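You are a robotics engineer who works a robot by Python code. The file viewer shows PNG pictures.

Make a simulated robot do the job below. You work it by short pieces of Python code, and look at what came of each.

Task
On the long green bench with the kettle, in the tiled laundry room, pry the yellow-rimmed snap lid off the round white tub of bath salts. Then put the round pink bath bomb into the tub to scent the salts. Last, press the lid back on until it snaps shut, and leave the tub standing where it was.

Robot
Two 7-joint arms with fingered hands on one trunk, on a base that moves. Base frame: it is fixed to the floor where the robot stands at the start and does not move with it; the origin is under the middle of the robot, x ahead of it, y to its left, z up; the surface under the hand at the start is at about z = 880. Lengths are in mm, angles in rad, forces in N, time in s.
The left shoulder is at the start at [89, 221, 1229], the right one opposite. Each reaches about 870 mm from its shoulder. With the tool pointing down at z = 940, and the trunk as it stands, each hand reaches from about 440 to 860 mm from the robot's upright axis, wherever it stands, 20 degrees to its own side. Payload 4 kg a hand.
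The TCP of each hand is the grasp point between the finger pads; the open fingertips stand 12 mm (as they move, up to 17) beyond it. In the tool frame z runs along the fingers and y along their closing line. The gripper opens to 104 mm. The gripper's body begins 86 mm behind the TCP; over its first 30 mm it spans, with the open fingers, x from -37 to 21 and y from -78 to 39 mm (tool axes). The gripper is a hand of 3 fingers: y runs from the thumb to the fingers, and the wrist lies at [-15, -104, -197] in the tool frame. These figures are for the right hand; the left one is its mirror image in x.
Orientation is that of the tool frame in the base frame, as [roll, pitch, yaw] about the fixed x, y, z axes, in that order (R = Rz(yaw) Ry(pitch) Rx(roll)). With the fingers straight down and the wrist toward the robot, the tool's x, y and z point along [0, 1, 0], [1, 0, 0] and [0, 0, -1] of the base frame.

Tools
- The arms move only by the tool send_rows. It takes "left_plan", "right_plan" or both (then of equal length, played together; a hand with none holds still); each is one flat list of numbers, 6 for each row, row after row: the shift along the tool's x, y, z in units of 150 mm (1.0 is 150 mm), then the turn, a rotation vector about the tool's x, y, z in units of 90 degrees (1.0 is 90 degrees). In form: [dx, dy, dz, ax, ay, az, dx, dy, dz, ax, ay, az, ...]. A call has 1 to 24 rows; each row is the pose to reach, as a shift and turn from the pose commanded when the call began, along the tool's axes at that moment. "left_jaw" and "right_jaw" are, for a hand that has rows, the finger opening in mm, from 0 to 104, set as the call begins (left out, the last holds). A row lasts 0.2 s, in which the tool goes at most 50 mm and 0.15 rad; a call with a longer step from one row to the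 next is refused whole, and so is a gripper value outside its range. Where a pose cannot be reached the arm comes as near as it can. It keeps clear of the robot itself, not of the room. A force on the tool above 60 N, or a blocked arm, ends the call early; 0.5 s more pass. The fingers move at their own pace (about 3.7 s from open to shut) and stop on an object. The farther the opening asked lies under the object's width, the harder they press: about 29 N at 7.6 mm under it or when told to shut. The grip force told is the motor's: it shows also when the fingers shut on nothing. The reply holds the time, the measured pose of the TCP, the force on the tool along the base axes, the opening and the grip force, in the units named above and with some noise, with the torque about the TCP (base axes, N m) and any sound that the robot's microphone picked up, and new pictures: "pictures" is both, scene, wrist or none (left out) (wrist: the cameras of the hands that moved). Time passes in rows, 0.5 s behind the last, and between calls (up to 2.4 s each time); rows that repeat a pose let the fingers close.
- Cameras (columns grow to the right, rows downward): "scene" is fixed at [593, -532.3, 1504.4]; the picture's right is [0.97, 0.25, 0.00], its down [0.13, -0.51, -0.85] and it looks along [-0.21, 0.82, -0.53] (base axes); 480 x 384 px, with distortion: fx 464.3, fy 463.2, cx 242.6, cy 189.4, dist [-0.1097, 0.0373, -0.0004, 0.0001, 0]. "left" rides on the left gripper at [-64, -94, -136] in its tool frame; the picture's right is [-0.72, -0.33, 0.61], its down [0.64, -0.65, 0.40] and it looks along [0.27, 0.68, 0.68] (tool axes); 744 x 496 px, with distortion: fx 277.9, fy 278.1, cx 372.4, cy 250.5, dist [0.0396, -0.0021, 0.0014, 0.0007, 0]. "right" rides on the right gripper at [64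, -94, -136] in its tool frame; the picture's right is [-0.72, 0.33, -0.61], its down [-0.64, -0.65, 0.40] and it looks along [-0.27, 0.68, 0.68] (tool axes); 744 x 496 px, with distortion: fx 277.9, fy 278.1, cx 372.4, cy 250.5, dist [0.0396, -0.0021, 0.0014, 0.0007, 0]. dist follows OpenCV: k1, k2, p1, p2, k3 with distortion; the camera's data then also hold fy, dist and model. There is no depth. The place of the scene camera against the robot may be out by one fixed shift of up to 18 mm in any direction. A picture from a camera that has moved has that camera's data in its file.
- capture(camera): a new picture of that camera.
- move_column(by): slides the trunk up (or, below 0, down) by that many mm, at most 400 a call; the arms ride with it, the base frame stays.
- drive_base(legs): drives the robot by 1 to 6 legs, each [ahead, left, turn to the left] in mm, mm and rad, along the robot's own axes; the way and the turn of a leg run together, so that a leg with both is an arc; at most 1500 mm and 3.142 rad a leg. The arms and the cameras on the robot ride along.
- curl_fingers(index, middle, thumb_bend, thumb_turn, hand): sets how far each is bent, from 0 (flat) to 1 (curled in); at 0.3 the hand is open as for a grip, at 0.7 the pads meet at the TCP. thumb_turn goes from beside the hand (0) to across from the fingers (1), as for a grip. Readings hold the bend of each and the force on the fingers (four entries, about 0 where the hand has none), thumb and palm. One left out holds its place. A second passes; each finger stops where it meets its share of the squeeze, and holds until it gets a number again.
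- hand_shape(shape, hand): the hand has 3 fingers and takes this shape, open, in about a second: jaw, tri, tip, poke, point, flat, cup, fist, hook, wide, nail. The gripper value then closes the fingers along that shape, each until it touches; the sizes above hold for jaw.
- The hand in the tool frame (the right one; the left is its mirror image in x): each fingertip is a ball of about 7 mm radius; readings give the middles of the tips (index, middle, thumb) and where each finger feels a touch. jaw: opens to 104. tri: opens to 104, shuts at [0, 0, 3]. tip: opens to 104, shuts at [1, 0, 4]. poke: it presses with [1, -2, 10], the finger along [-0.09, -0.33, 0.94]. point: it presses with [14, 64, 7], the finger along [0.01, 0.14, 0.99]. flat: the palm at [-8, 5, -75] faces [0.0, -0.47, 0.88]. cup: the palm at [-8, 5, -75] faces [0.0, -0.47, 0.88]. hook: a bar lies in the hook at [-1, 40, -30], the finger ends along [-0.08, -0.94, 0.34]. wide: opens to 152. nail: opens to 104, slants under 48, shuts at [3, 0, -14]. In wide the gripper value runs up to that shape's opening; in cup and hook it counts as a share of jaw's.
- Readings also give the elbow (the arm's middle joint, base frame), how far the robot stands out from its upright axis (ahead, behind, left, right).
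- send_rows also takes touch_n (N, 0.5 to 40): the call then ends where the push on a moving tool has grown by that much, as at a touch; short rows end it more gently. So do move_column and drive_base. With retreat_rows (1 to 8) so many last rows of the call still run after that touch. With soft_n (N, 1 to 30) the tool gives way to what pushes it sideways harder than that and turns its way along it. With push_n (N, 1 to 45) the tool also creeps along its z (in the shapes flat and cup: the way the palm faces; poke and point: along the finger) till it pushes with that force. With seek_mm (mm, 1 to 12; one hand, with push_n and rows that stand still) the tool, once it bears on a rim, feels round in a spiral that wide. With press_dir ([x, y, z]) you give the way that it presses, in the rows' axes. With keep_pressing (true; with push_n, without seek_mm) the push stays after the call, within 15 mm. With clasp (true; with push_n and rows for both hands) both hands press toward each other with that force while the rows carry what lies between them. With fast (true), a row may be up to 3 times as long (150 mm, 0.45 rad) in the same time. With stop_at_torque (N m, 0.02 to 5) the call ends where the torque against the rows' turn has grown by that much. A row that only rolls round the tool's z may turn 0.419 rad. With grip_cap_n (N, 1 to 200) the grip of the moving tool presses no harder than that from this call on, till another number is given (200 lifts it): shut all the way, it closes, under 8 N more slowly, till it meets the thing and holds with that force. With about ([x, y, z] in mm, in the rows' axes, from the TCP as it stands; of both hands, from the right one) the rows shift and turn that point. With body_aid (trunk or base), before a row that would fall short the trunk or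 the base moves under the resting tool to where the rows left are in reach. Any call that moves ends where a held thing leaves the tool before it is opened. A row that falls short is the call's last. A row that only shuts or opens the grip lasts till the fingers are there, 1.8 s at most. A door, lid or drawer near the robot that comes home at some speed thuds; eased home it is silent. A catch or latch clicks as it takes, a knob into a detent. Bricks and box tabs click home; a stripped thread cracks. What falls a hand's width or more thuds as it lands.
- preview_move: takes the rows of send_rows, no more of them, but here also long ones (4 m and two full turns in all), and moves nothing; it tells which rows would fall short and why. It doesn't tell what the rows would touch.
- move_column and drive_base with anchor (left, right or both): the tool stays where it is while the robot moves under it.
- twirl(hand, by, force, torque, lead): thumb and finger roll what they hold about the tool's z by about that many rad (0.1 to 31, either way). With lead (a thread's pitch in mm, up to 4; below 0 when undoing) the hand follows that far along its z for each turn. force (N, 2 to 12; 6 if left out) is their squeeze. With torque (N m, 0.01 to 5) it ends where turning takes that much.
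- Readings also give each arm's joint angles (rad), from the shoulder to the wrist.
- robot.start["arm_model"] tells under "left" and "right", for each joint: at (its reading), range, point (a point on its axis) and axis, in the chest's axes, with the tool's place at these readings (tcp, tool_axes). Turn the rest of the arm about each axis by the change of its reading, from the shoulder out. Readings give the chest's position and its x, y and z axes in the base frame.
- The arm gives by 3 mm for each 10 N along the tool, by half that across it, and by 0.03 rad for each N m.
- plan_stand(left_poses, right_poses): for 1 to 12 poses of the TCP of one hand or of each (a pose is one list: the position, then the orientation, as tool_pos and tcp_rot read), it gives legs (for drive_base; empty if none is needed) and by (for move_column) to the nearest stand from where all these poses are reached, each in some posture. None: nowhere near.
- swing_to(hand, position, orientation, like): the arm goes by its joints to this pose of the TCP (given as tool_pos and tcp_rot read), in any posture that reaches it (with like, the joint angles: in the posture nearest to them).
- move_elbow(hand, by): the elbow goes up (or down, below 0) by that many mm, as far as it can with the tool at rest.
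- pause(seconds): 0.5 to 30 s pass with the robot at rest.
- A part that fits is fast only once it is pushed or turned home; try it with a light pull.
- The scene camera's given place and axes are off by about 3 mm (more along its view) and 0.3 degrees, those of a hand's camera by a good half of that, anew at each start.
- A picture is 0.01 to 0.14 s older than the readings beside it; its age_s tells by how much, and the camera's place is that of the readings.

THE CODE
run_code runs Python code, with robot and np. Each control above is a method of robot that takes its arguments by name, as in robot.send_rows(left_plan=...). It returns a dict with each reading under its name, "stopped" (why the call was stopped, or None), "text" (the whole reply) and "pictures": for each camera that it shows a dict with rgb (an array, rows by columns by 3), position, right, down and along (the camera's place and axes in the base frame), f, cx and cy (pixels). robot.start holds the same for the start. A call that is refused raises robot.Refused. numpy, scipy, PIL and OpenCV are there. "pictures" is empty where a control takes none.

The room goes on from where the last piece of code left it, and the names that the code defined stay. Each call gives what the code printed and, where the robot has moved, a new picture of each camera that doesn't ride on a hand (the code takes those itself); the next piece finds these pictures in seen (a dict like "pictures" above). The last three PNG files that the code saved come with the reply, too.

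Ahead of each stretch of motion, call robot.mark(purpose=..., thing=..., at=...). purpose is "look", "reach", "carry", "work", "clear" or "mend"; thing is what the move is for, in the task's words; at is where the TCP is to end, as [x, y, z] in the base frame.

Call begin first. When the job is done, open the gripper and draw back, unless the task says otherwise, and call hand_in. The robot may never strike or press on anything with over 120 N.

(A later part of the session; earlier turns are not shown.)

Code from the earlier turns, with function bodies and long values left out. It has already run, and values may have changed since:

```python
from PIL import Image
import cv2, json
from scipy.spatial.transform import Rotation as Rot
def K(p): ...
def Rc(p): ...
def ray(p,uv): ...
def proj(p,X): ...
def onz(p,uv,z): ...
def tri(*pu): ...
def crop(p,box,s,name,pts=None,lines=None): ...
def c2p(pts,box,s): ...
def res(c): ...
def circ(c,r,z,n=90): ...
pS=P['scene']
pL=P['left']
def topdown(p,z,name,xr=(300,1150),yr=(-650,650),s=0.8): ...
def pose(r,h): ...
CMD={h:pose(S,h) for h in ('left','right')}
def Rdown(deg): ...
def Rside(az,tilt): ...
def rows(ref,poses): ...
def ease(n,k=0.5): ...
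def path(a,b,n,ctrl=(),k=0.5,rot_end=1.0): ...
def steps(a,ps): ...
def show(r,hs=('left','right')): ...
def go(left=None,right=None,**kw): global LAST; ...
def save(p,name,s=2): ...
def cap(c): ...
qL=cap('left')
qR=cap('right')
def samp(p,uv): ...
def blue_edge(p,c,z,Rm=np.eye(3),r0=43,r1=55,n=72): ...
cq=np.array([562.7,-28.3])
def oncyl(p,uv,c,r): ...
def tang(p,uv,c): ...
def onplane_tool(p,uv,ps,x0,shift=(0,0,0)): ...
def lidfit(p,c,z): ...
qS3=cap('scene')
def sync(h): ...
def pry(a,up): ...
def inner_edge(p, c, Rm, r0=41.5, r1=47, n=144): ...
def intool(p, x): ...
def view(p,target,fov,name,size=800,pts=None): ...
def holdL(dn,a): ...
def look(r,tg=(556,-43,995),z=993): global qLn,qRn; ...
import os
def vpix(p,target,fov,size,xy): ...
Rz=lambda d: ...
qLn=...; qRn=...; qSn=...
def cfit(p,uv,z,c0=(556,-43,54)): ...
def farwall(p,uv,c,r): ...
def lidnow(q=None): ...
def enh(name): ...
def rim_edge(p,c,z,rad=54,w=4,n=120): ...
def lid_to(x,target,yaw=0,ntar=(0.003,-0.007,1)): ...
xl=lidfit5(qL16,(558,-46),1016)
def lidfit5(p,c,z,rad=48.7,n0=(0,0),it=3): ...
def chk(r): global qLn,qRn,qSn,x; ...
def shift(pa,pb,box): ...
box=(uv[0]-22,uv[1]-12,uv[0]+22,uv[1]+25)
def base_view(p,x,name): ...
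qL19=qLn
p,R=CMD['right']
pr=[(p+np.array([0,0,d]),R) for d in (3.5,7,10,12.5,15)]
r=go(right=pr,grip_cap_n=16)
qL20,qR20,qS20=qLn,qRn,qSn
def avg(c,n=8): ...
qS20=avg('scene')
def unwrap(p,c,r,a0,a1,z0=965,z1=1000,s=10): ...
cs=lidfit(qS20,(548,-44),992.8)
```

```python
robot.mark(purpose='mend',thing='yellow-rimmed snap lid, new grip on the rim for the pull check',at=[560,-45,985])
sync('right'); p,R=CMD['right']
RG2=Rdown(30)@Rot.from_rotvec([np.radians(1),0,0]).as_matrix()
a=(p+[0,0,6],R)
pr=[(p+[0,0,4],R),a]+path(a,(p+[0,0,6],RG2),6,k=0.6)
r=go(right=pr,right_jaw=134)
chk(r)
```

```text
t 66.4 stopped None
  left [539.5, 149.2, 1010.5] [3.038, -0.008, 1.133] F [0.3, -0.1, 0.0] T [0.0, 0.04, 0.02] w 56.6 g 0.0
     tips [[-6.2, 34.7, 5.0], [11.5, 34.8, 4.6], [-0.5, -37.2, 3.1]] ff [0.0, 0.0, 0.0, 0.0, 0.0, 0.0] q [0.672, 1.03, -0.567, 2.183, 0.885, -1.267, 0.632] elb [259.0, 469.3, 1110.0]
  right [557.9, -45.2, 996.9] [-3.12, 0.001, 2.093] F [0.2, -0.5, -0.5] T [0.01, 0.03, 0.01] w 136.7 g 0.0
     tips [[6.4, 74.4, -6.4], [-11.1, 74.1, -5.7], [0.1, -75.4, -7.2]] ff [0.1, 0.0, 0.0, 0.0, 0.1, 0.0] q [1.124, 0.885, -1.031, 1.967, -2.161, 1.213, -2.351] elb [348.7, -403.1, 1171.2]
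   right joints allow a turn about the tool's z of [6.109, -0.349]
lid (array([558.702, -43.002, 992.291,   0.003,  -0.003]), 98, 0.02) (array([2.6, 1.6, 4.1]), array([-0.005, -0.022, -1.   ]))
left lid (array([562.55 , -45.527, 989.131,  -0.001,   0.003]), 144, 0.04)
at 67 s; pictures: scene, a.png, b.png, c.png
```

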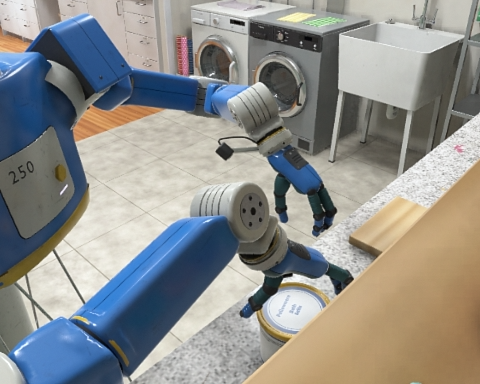

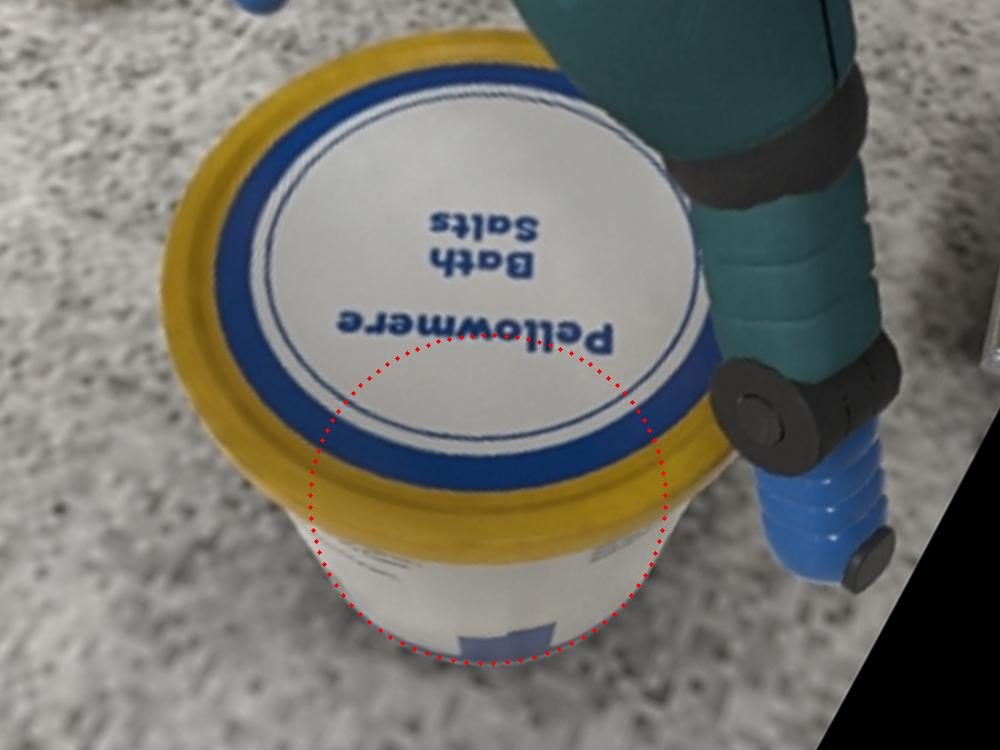

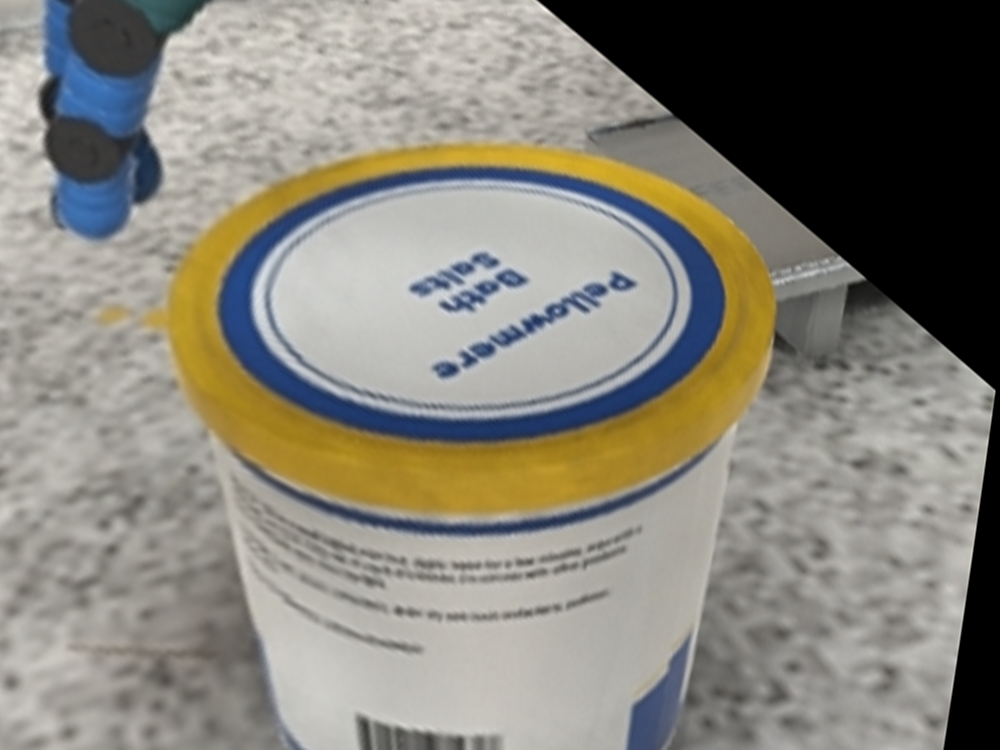

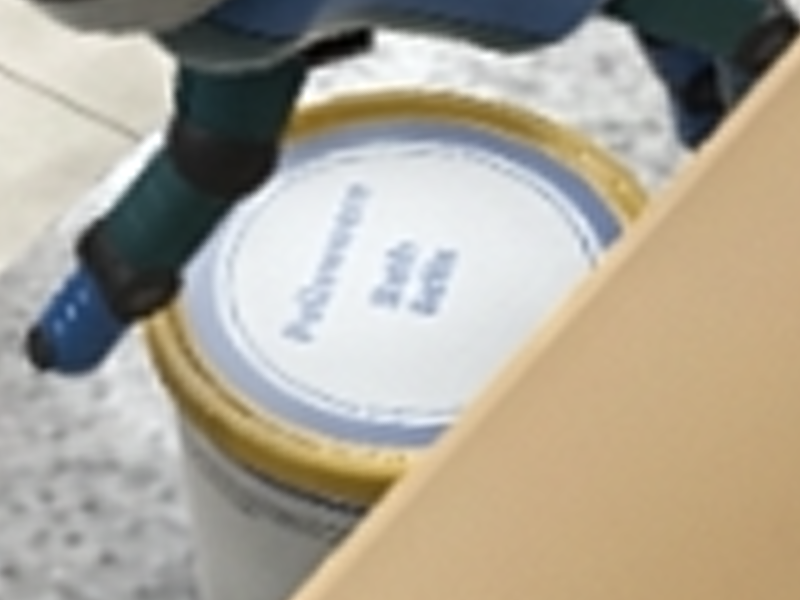

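```python
qL21=qLn
sync('right'); p,R=CMD['right']
g=p+R@np.array([3.4,3.6,12.6])
r=go(right=path(CMD['right'],(g,R),2,k=0))
r=go(right=[CMD['right']],right_jaw=92,grip_cap_n=13)
robot.mark(purpose='work',thing='check the snapped lid with a light pull',at=[float(v) for v in g+[0,0,7]])
r=go(right=[(g+[0,0,d],R) for d in (1.5,3.5,5.5,7)],pictures='both')
qLn=cap('left');x=lidnow(r['pictures']['right'])
view(qLn,[556,-46,940],240,'a.png',900);view(qL21,[556,-46,940],240,'b.png',900)
print(shift(qL21,qLn,box),shift(qL21,qLn,(470,260,560,330)))
```

```text
t 67.9 stopped None
  left [539.6, 149.0, 1010.4] [3.038, -0.008, 1.133] F [-0.7, -0.6, 0.3] T [0.02, -0.03, 0.01] w 56.6 g 0.1
     tips [[-6.2, 34.7, 5.0], [11.5, 34.8, 4.6], [-0.5, -37.2, 3.1]] ff [0.0, 0.1, 0.0, 0.0, 0.1, 0.0] q [0.672, 1.03, -0.567, 2.183, 0.885, -1.267, 0.632] elb [259.0, 469.3, 1110.0]
  right [559.8, -39.1, 985.3] [-3.12, -0.001, 2.093] F [-0.4, 0.6, -1.1] T [0.0, 0.0, 0.0] w 136.7 g 0.1
     tips [[6.4, 74.4, -6.4], [-11.1, 74.1, -5.7], [0.1, -75.4, -7.2]] ff [0.1, 0.0, 0.1, 0.1, 0.0, 0.0] q [1.11, 0.864, -1.049, 1.95, -2.189, 1.197, -2.347] elb [351.3, -397.7, 1165.8]
   right joints allow a turn about the tool's z of [6.109, -0.349]
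t 69.3 stopped None
  left [539.4, 149.2, 1011.7] [3.038, -0.009, 1.134] F [0.1, 0.4, 0.7] T [0.03, 0.02, 0.03] w 56.6 g 0.1
     tips [[-6.2, 34.7, 5.0], [11.5, 34.8, 4.6], [-0.5, -37.2, 3.1]] ff [0.0, 0.0, 0.1, 0.0, 0.1, 0.0] q [0.672, 1.03, -0.569, 2.182, 0.885, -1.267, 0.632] elb [259.0, 469.3, 1110.0]
  right [559.4, -40.2, 987.6] [-3.131, 0.001, 2.094] F [-0.9, -0.2, 5.1] T [0.09, -0.11, 0.02] w 111.4 g 12.8
     tips [[6.7, 61.7, 1.1], [-10.9, 60.4, 3.2], [0.6, -66.2, -2.3]] ff [13.8, 1.5, 0.0, 0.0, 16.6, 0.0] q [1.11, 0.867, -1.045, 1.957, -2.194, 1.194, -2.344] elb [349.4, -398.5, 1163.3]
   left_mean force [0.05, -0.03, 0.04]
   right_mean force [0.16, 0.05, 2.34]
   right_touch [[5.4, 54.1, -4.2], [-9.4, 53.8, 3.0], [0.3, -60.9, -3.1]]
   right joints allow a turn about the tool's z of [6.109, -0.349]
t 70.6 stopped None
  left [540.6, 148.7, 1010.0] [3.038, -0.008, 1.133] F [-0.3, 0.5, -0.2] T [0.04, -0.01, 0.01] w 56.6 g 0.0
     tips [[-6.2, 34.7, 5.0], [11.5, 34.8, 4.6], [-0.5, -37.2, 3.1]] ff [0.0, 0.0, 0.0, 0.0, 0.0, 0.0] q [0.672, 1.03, -0.567, 2.183, 0.885, -1.267, 0.632] elb [259.0, 469.3, 1110.0]
  right [560.7, -40.0, 991.3] [-3.123, -0.001, 2.091] F [0.5, 0.4, -2.0] T [0.06, -0.03, -0.02] w 112.0 g 13.4
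     tips [[7.0, 62.0, 1.8], [-11.3, 59.6, 2.0], [-0.1, -66.5, -1.7]] ff [9.6, 2.9, 0.0, 0.2, 12.5, 0.1] q [1.121, 0.869, -1.042, 1.955, -2.176, 1.204, -2.346] elb [350.6, -395.4, 1171.0]
   right_touch [[6.5, 56.3, 0.2], [-11.0, 55.3, 2.7], [-0.6, -60.0, -2.8]]
   right joints allow a turn about the tool's z of [6.109, -0.349]
lid (array([559.027, -44.057, 993.232,   0.037,   0.024]), 82, 0.04) (array([-1.5, -3.7, -4.7]), array([ 0.004,  0.022, -1.001]))
(array([ 2.94, -3.83]), 0.907) (array([0.11, 0.31]), 0.998)
at 71 s; pictures: scene, a.png, b.png
```

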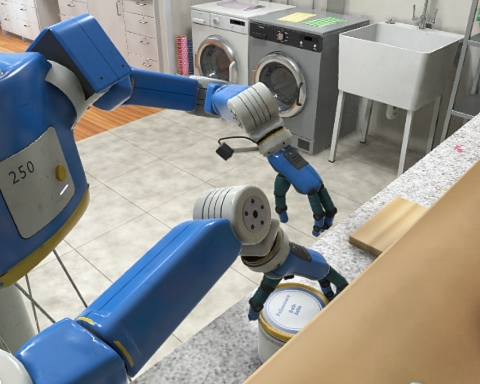

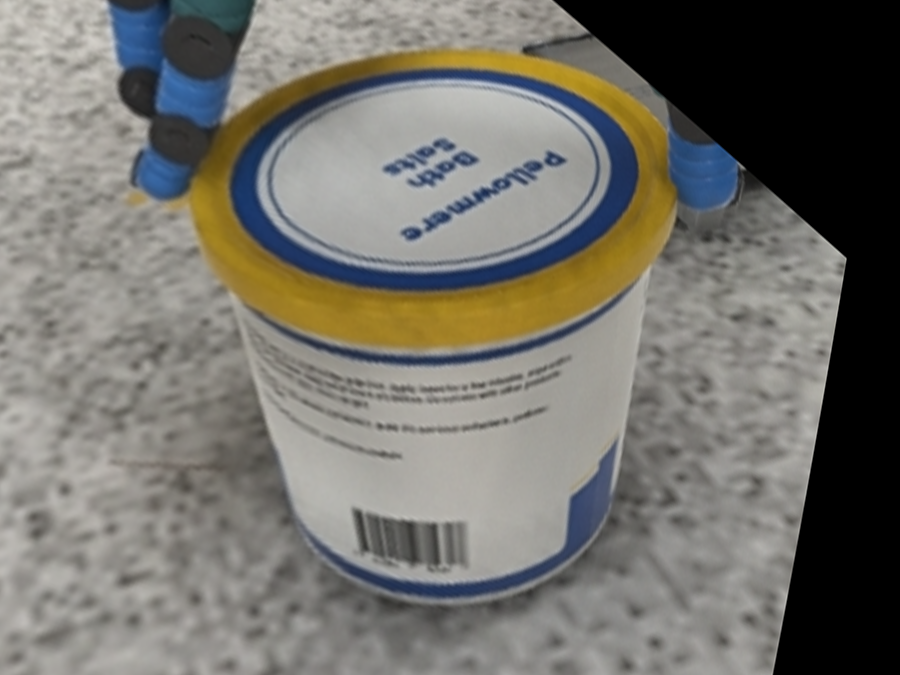

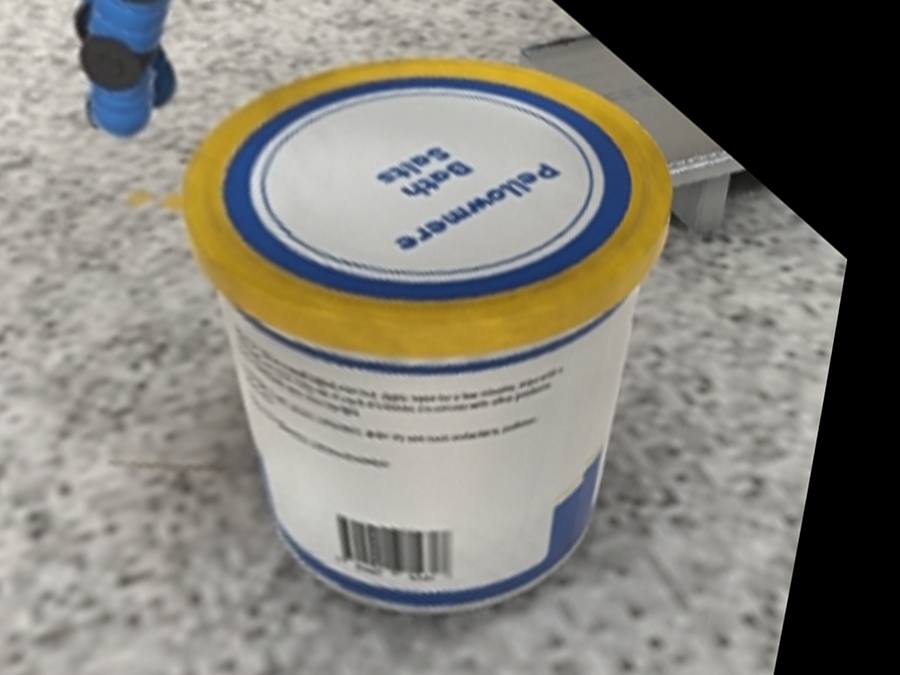

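```python
p,R=CMD['right']
Rt=lambda a:R@Rot.from_rotvec([-a,0,0]).as_matrix()
pr=[(p+d,Rt(a)) for d,a in (([0,1,3],.02),([1,6,4],.04),([2,11.5,3.5],.04),([2.5,14,1],.04),([2.5,14,-1.5],.04),([2.5,14,-3.5],.04))]
robot.mark(purpose='carry',thing='shut tub of bath salts, set down where it stood',at=[float(v) for v in pr[-1][0]])
r=go(right=pr,pictures='both')
qLn=cap('left');x=lidnow(r['pictures']['right'])
view(qLn,[556,-36,940],240,'a.png',900)
```

```text
t 72.3 stopped None
  left [538.5, 148.2, 1013.3] [3.038, -0.009, 1.134] F [-0.3, -0.6, -0.3] T [-0.02, 0.0, 0.0] w 56.6 g 0.0
     tips [[-6.2, 34.7, 5.0], [11.5, 34.8, 4.6], [-0.5, -37.2, 3.1]] ff [0.0, 0.0, 0.0, 0.1, 0.0, 0.0] q [0.672, 1.028, -0.569, 2.182, 0.883, -1.267, 0.63] elb [259.0, 469.3, 1110.0]
  right [562.8, -28.0, 996.8] [3.106, 0.002, 2.093] F [-1.2, -3.9, 13.8] T [0.05, -0.13, -0.09] w 106.0 g 13.4
     tips [[4.4, 50.1, 3.9], [-11.4, 58.3, 4.5], [-0.5, -59.9, -0.4]] ff [6.5, 5.9, 0.0, 0.0, 13.0, 0.0] q [1.124, 0.845, -1.044, 1.958, -2.236, 1.19, -2.311] elb [350.1, -390.5, 1163.7]
   right_touch [[5.1, 50.2, 10.2], [-8.4, 59.8, 11.4], [-0.5, -55.4, -2.4]]
   right joints allow a turn about the tool's z of [5.585, -0.524]
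lid (array([565.133, -31.765, 996.234,   0.068,   0.091]), 66, 0.02) (array([-5. ,  1.3,  0.1]), array([ 0.044,  0.137, -0.996]))
at 72 s; pictures: scene, a.png
```

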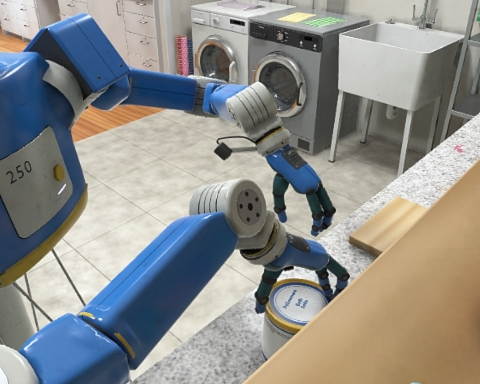

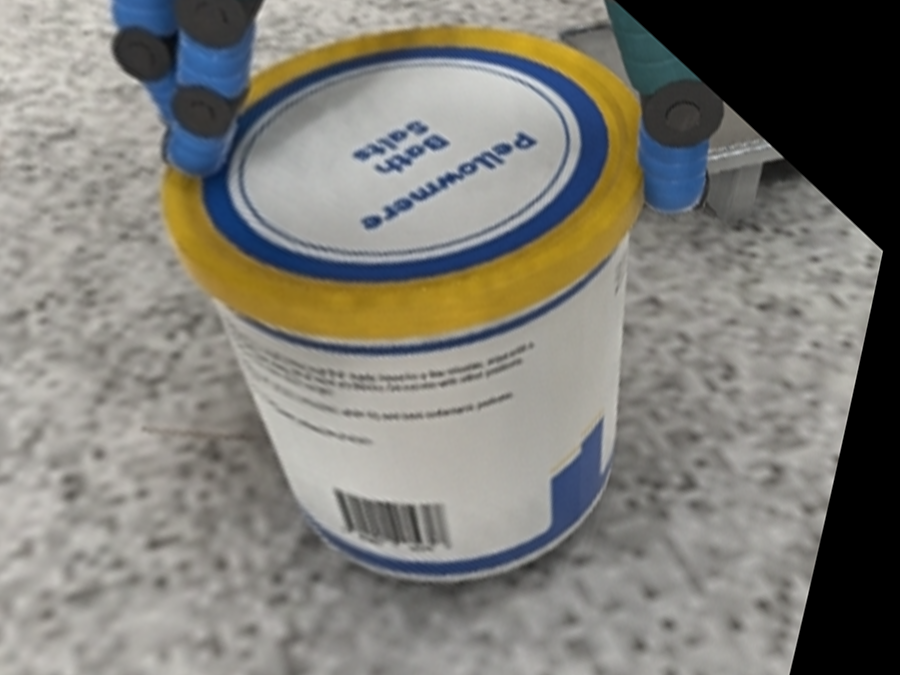

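```python
sync('right')
t2=lid_to(x,[558,-41.7,x[2]+0.5],ntar=(0.003,-0.004,1))
robot.mark(purpose='mend',thing='shut tub of bath salts, eased back flat on the bench',at=[float(v) for v in t2[0]])
r=go(right=path(CMD['right'],t2,5,k=0.8),grip_cap_n=6,pictures='both')
qLn=cap('left');x=lidnow(r['pictures']['right'])
view(qLn,[556,-36,940],240,'a.png',900)
```

```text
t 73.9 stopped None
  left [539.9, 148.5, 1011.8] [3.038, -0.009, 1.134] F [0.0, -0.5, 0.6] T [-0.03, -0.04, -0.02] w 56.6 g 0.1
     tips [[-6.2, 34.7, 5.0], [11.5, 34.8, 4.6], [-0.5, -37.2, 3.1]] ff [0.0, 0.1, 0.1, 0.0, 0.0, 0.0] q [0.672, 1.028, -0.569, 2.182, 0.885, -1.267, 0.63] elb [259.0, 469.3, 1110.0]
  right [556.3, -36.0, 994.7] [3.013, -0.047, 2.091] F [-0.8, -0.8, 4.7] T [0.0, -0.07, 0.01] w 105.4 g 5.7
     tips [[5.3, 51.9, 4.6], [-11.2, 58.7, 4.4], [0.1, -60.3, 1.0]] ff [1.7, 4.3, 0.1, 0.1, 4.7, 0.0] q [1.033, 0.916, -1.014, 2.051, -2.321, 1.089, -2.258] elb [334.1, -417.2, 1155.3]
   right_touch [[5.0, 52.4, 10.5], [-8.2, 60.2, 11.4], [-0.7, -54.0, -1.0]]
   right joints allow a turn about the tool's z of [5.585, -0.524]
lid (array([560.149, -37.872, 993.145,   0.002,  -0.001]), 68, 0.03) (array([-4.4,  2.3,  0.7]), array([ 0.046,  0.13 , -0.99 ]))
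at 74 s; pictures: scene, a.png
```

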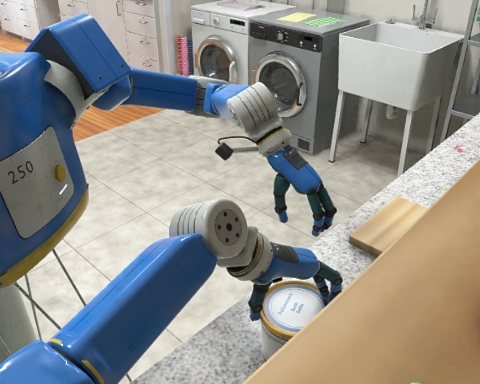

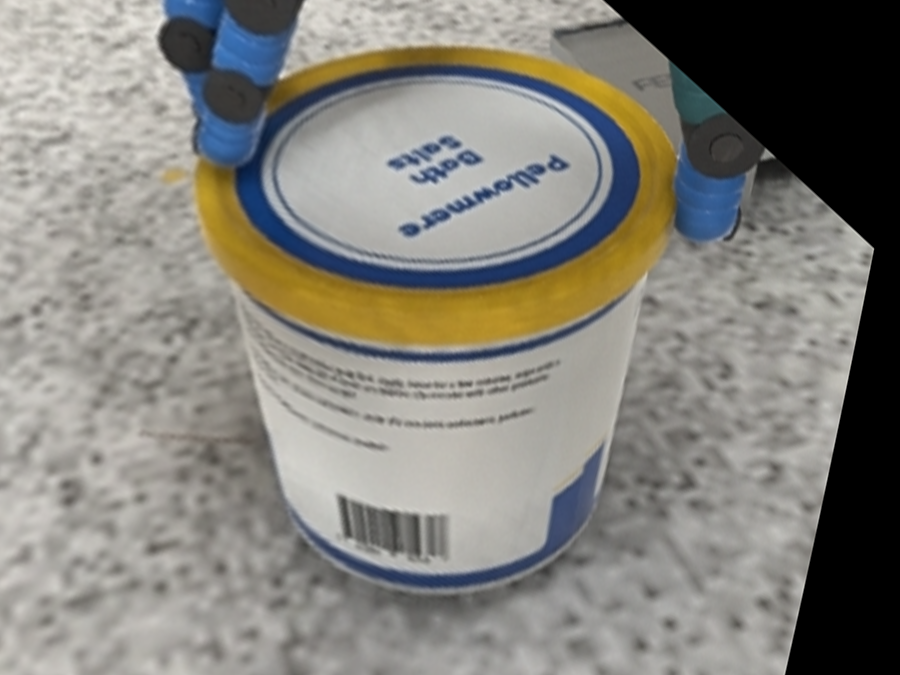

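```python
sync('right');sync('left'); p,R=CMD['right']
endR=(np.array([520,-100,1130.]),Rdown(22)); endL=(np.array([520,180,1110.]),CMD['left'][1])
robot.mark(purpose='clear',thing='shut tub of bath salts',at=[520,-100,1130])
a=(p+[0,0,9],R)
pr=[(p+[0,0,4],R),a]+path(a,endR,8,ctrl=[p+[0,0,90]],k=0.6)
pl=path(CMD['left'],endL,10,k=1)
r=go(pl,pr,left_jaw=100,right_jaw=135,pictures='both')
qRf,qLf,qSf=cap('right'),cap('left'),cap('scene')
print(lidfit5(qRf,(560,-39),992.5),'start',lidfit5(qR,(560,-30),992.8))
print(lidfit(qSf,(549,-37),992.8),lidfit(pS,(549,-28),992.8))
save(qRf,'right.png');save(qLf,'left.png')
view(qSf,[548,-35,965],190,'a.png',700);view(pS,[548,-35,965],190,'b.png',700)
im=[np.array(Image.open(f'{k}.png')) for k in 'ab']
for k in 'ab': os.remove(f'{k}.png')
Image.fromarray(np.hstack(im)).save('m.png')
```

```text
t 76.6 stopped None
  left [521.8, 178.9, 1109.1] [3.041, -0.007, 1.134] F [0.1, -0.2, 0.2] T [-0.02, 0.01, 0.01] w 97.6 g 0.1
     tips [[-6.5, 54.8, 3.5], [10.2, 56.8, 4.0], [-0.4, -57.6, 1.9]] ff [0.0, 0.0, 0.1, 0.0, 0.0, 0.1] q [0.768, 1.171, -0.377, 2.229, 1.171, -1.386, 0.606] elb [253.2, 491.6, 1165.1]
  right [520.0, -100.6, 1123.5] [-3.138, 0.001, 1.96] F [-0.5, 0.2, 0.1] T [-0.02, 0.01, 0.0] w 134.6 g 0.0
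     tips [[5.6, 73.5, -7.1], [-10.9, 74.5, -5.4], [-0.1, -75.2, -7.1]] ff [0.0, 0.0, 0.1, 0.0, 0.0, 0.0] q [1.239, 1.11, -0.824, 2.154, -1.909, 1.422, -2.244] elb [317.3, -442.6, 1238.5]
   left joints allow a turn about the tool's z of [3.491, -2.269]
   right joints allow a turn about the tool's z of [5.76, -0.524]
(array([559.626, -36.872, 991.573,   0.003,  -0.005]), 144, 0.04) start (array([560.507, -30.788, 992.568,   0.004,  -0.006]), 142, 0.04)
(array([549.8, -35.3,  48.4]), 52, 0.26) (array([550. , -27.8,  48.5]), 54, 0.17)
at 77 s; pictures: scene, right.png, left.png, m.png
```

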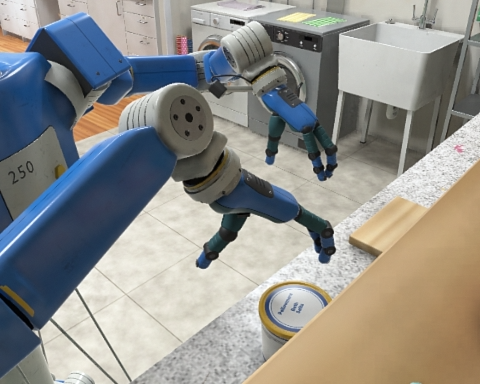

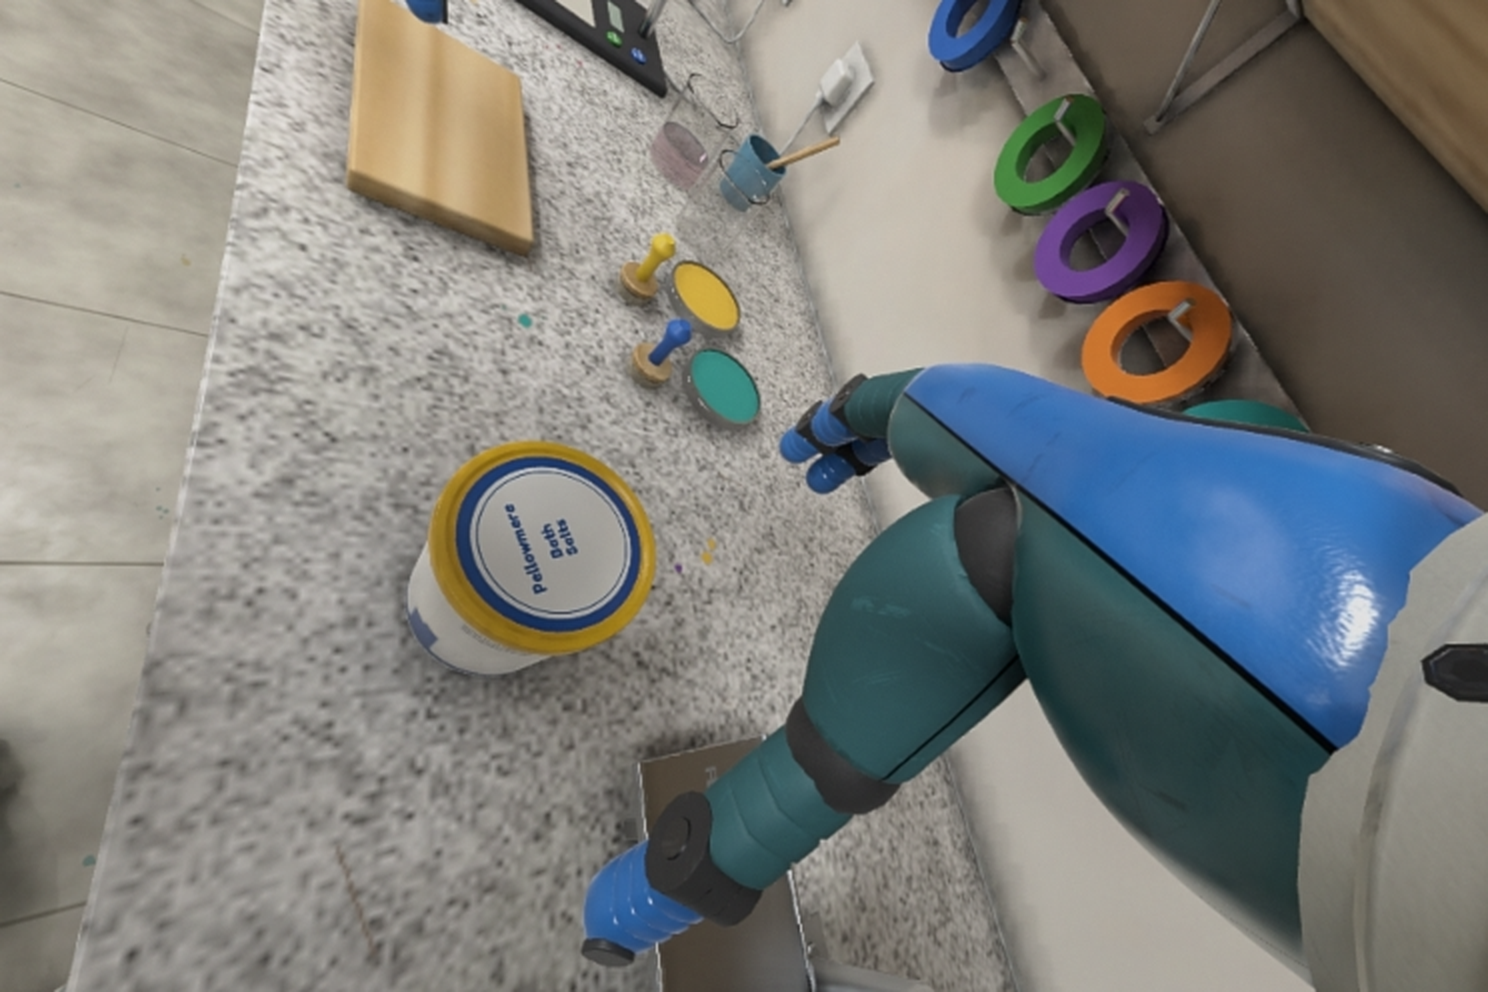

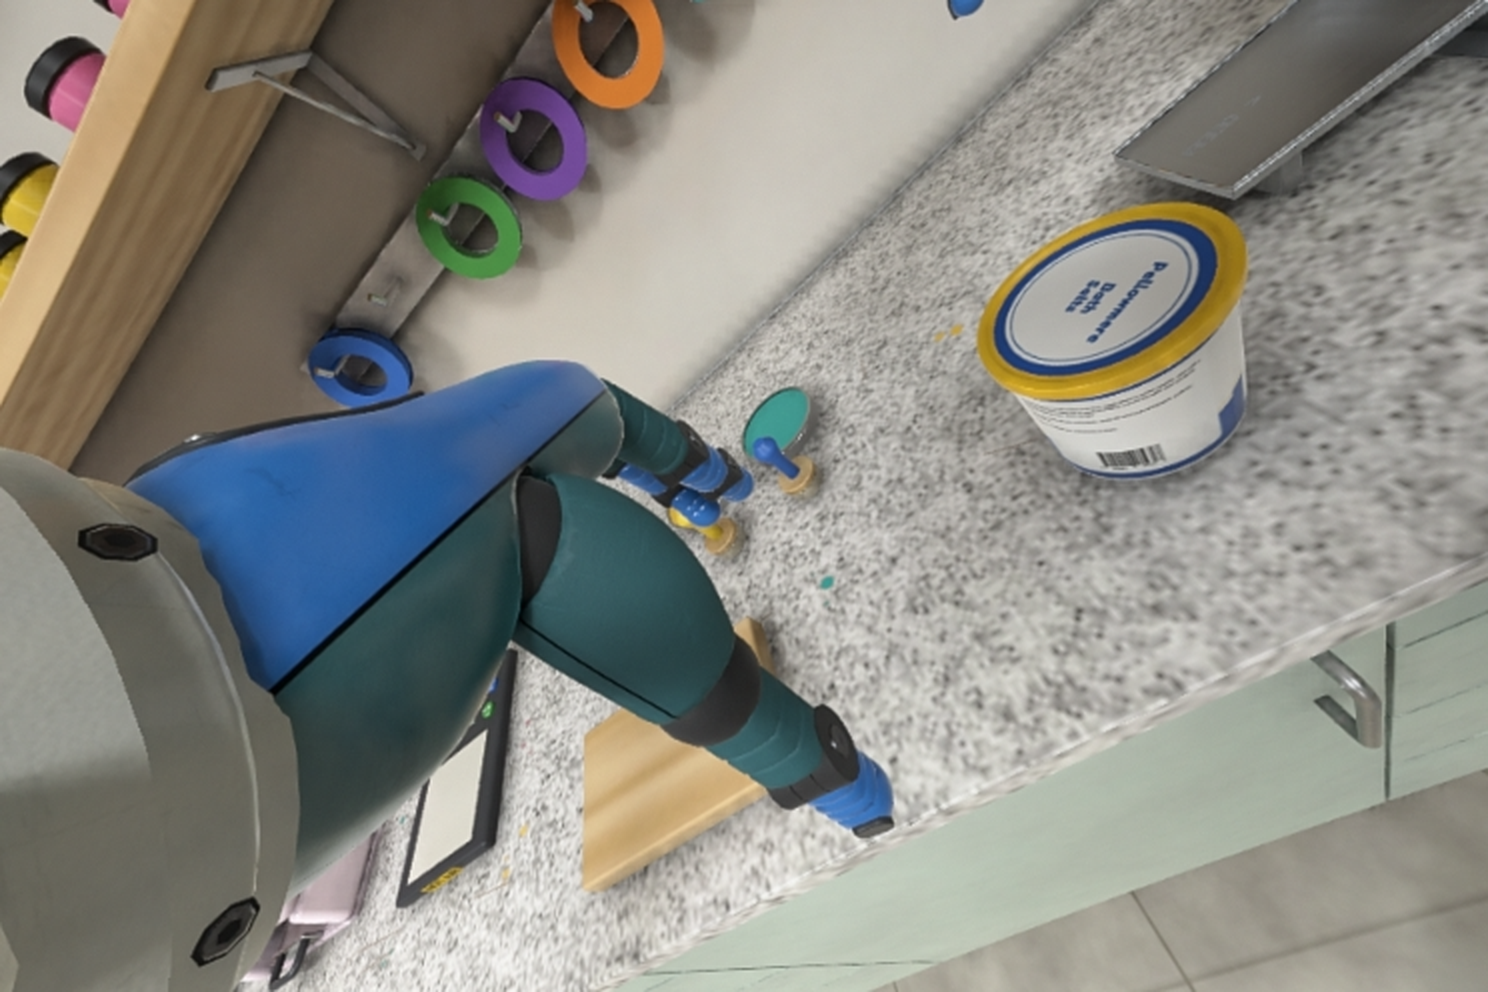

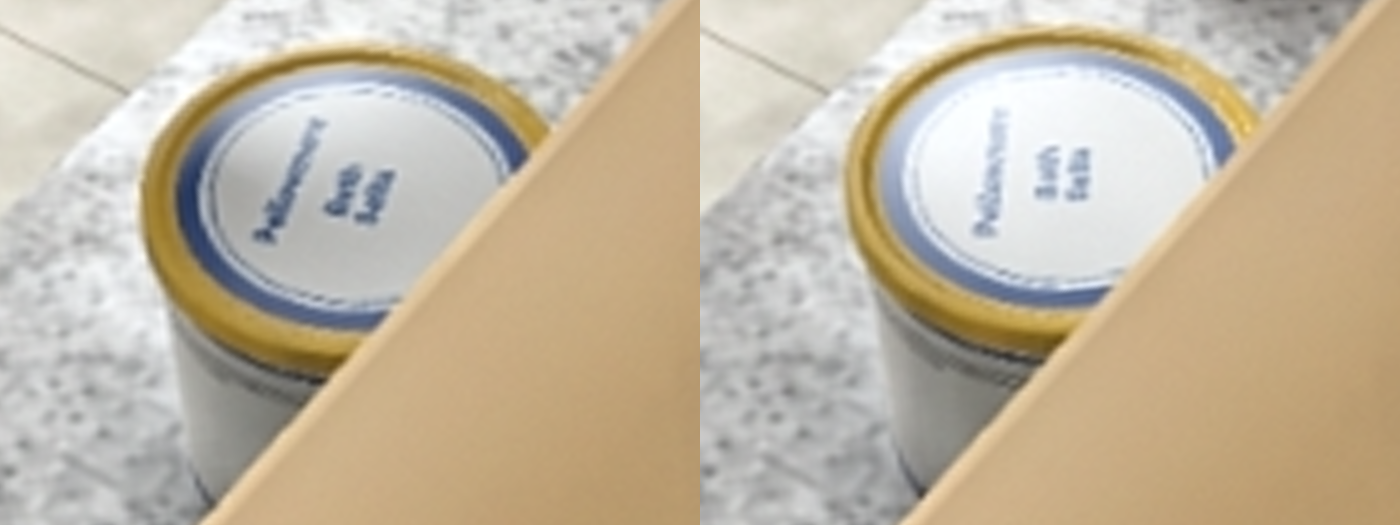

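Request:
hand_in()

```text
Handed in.
```

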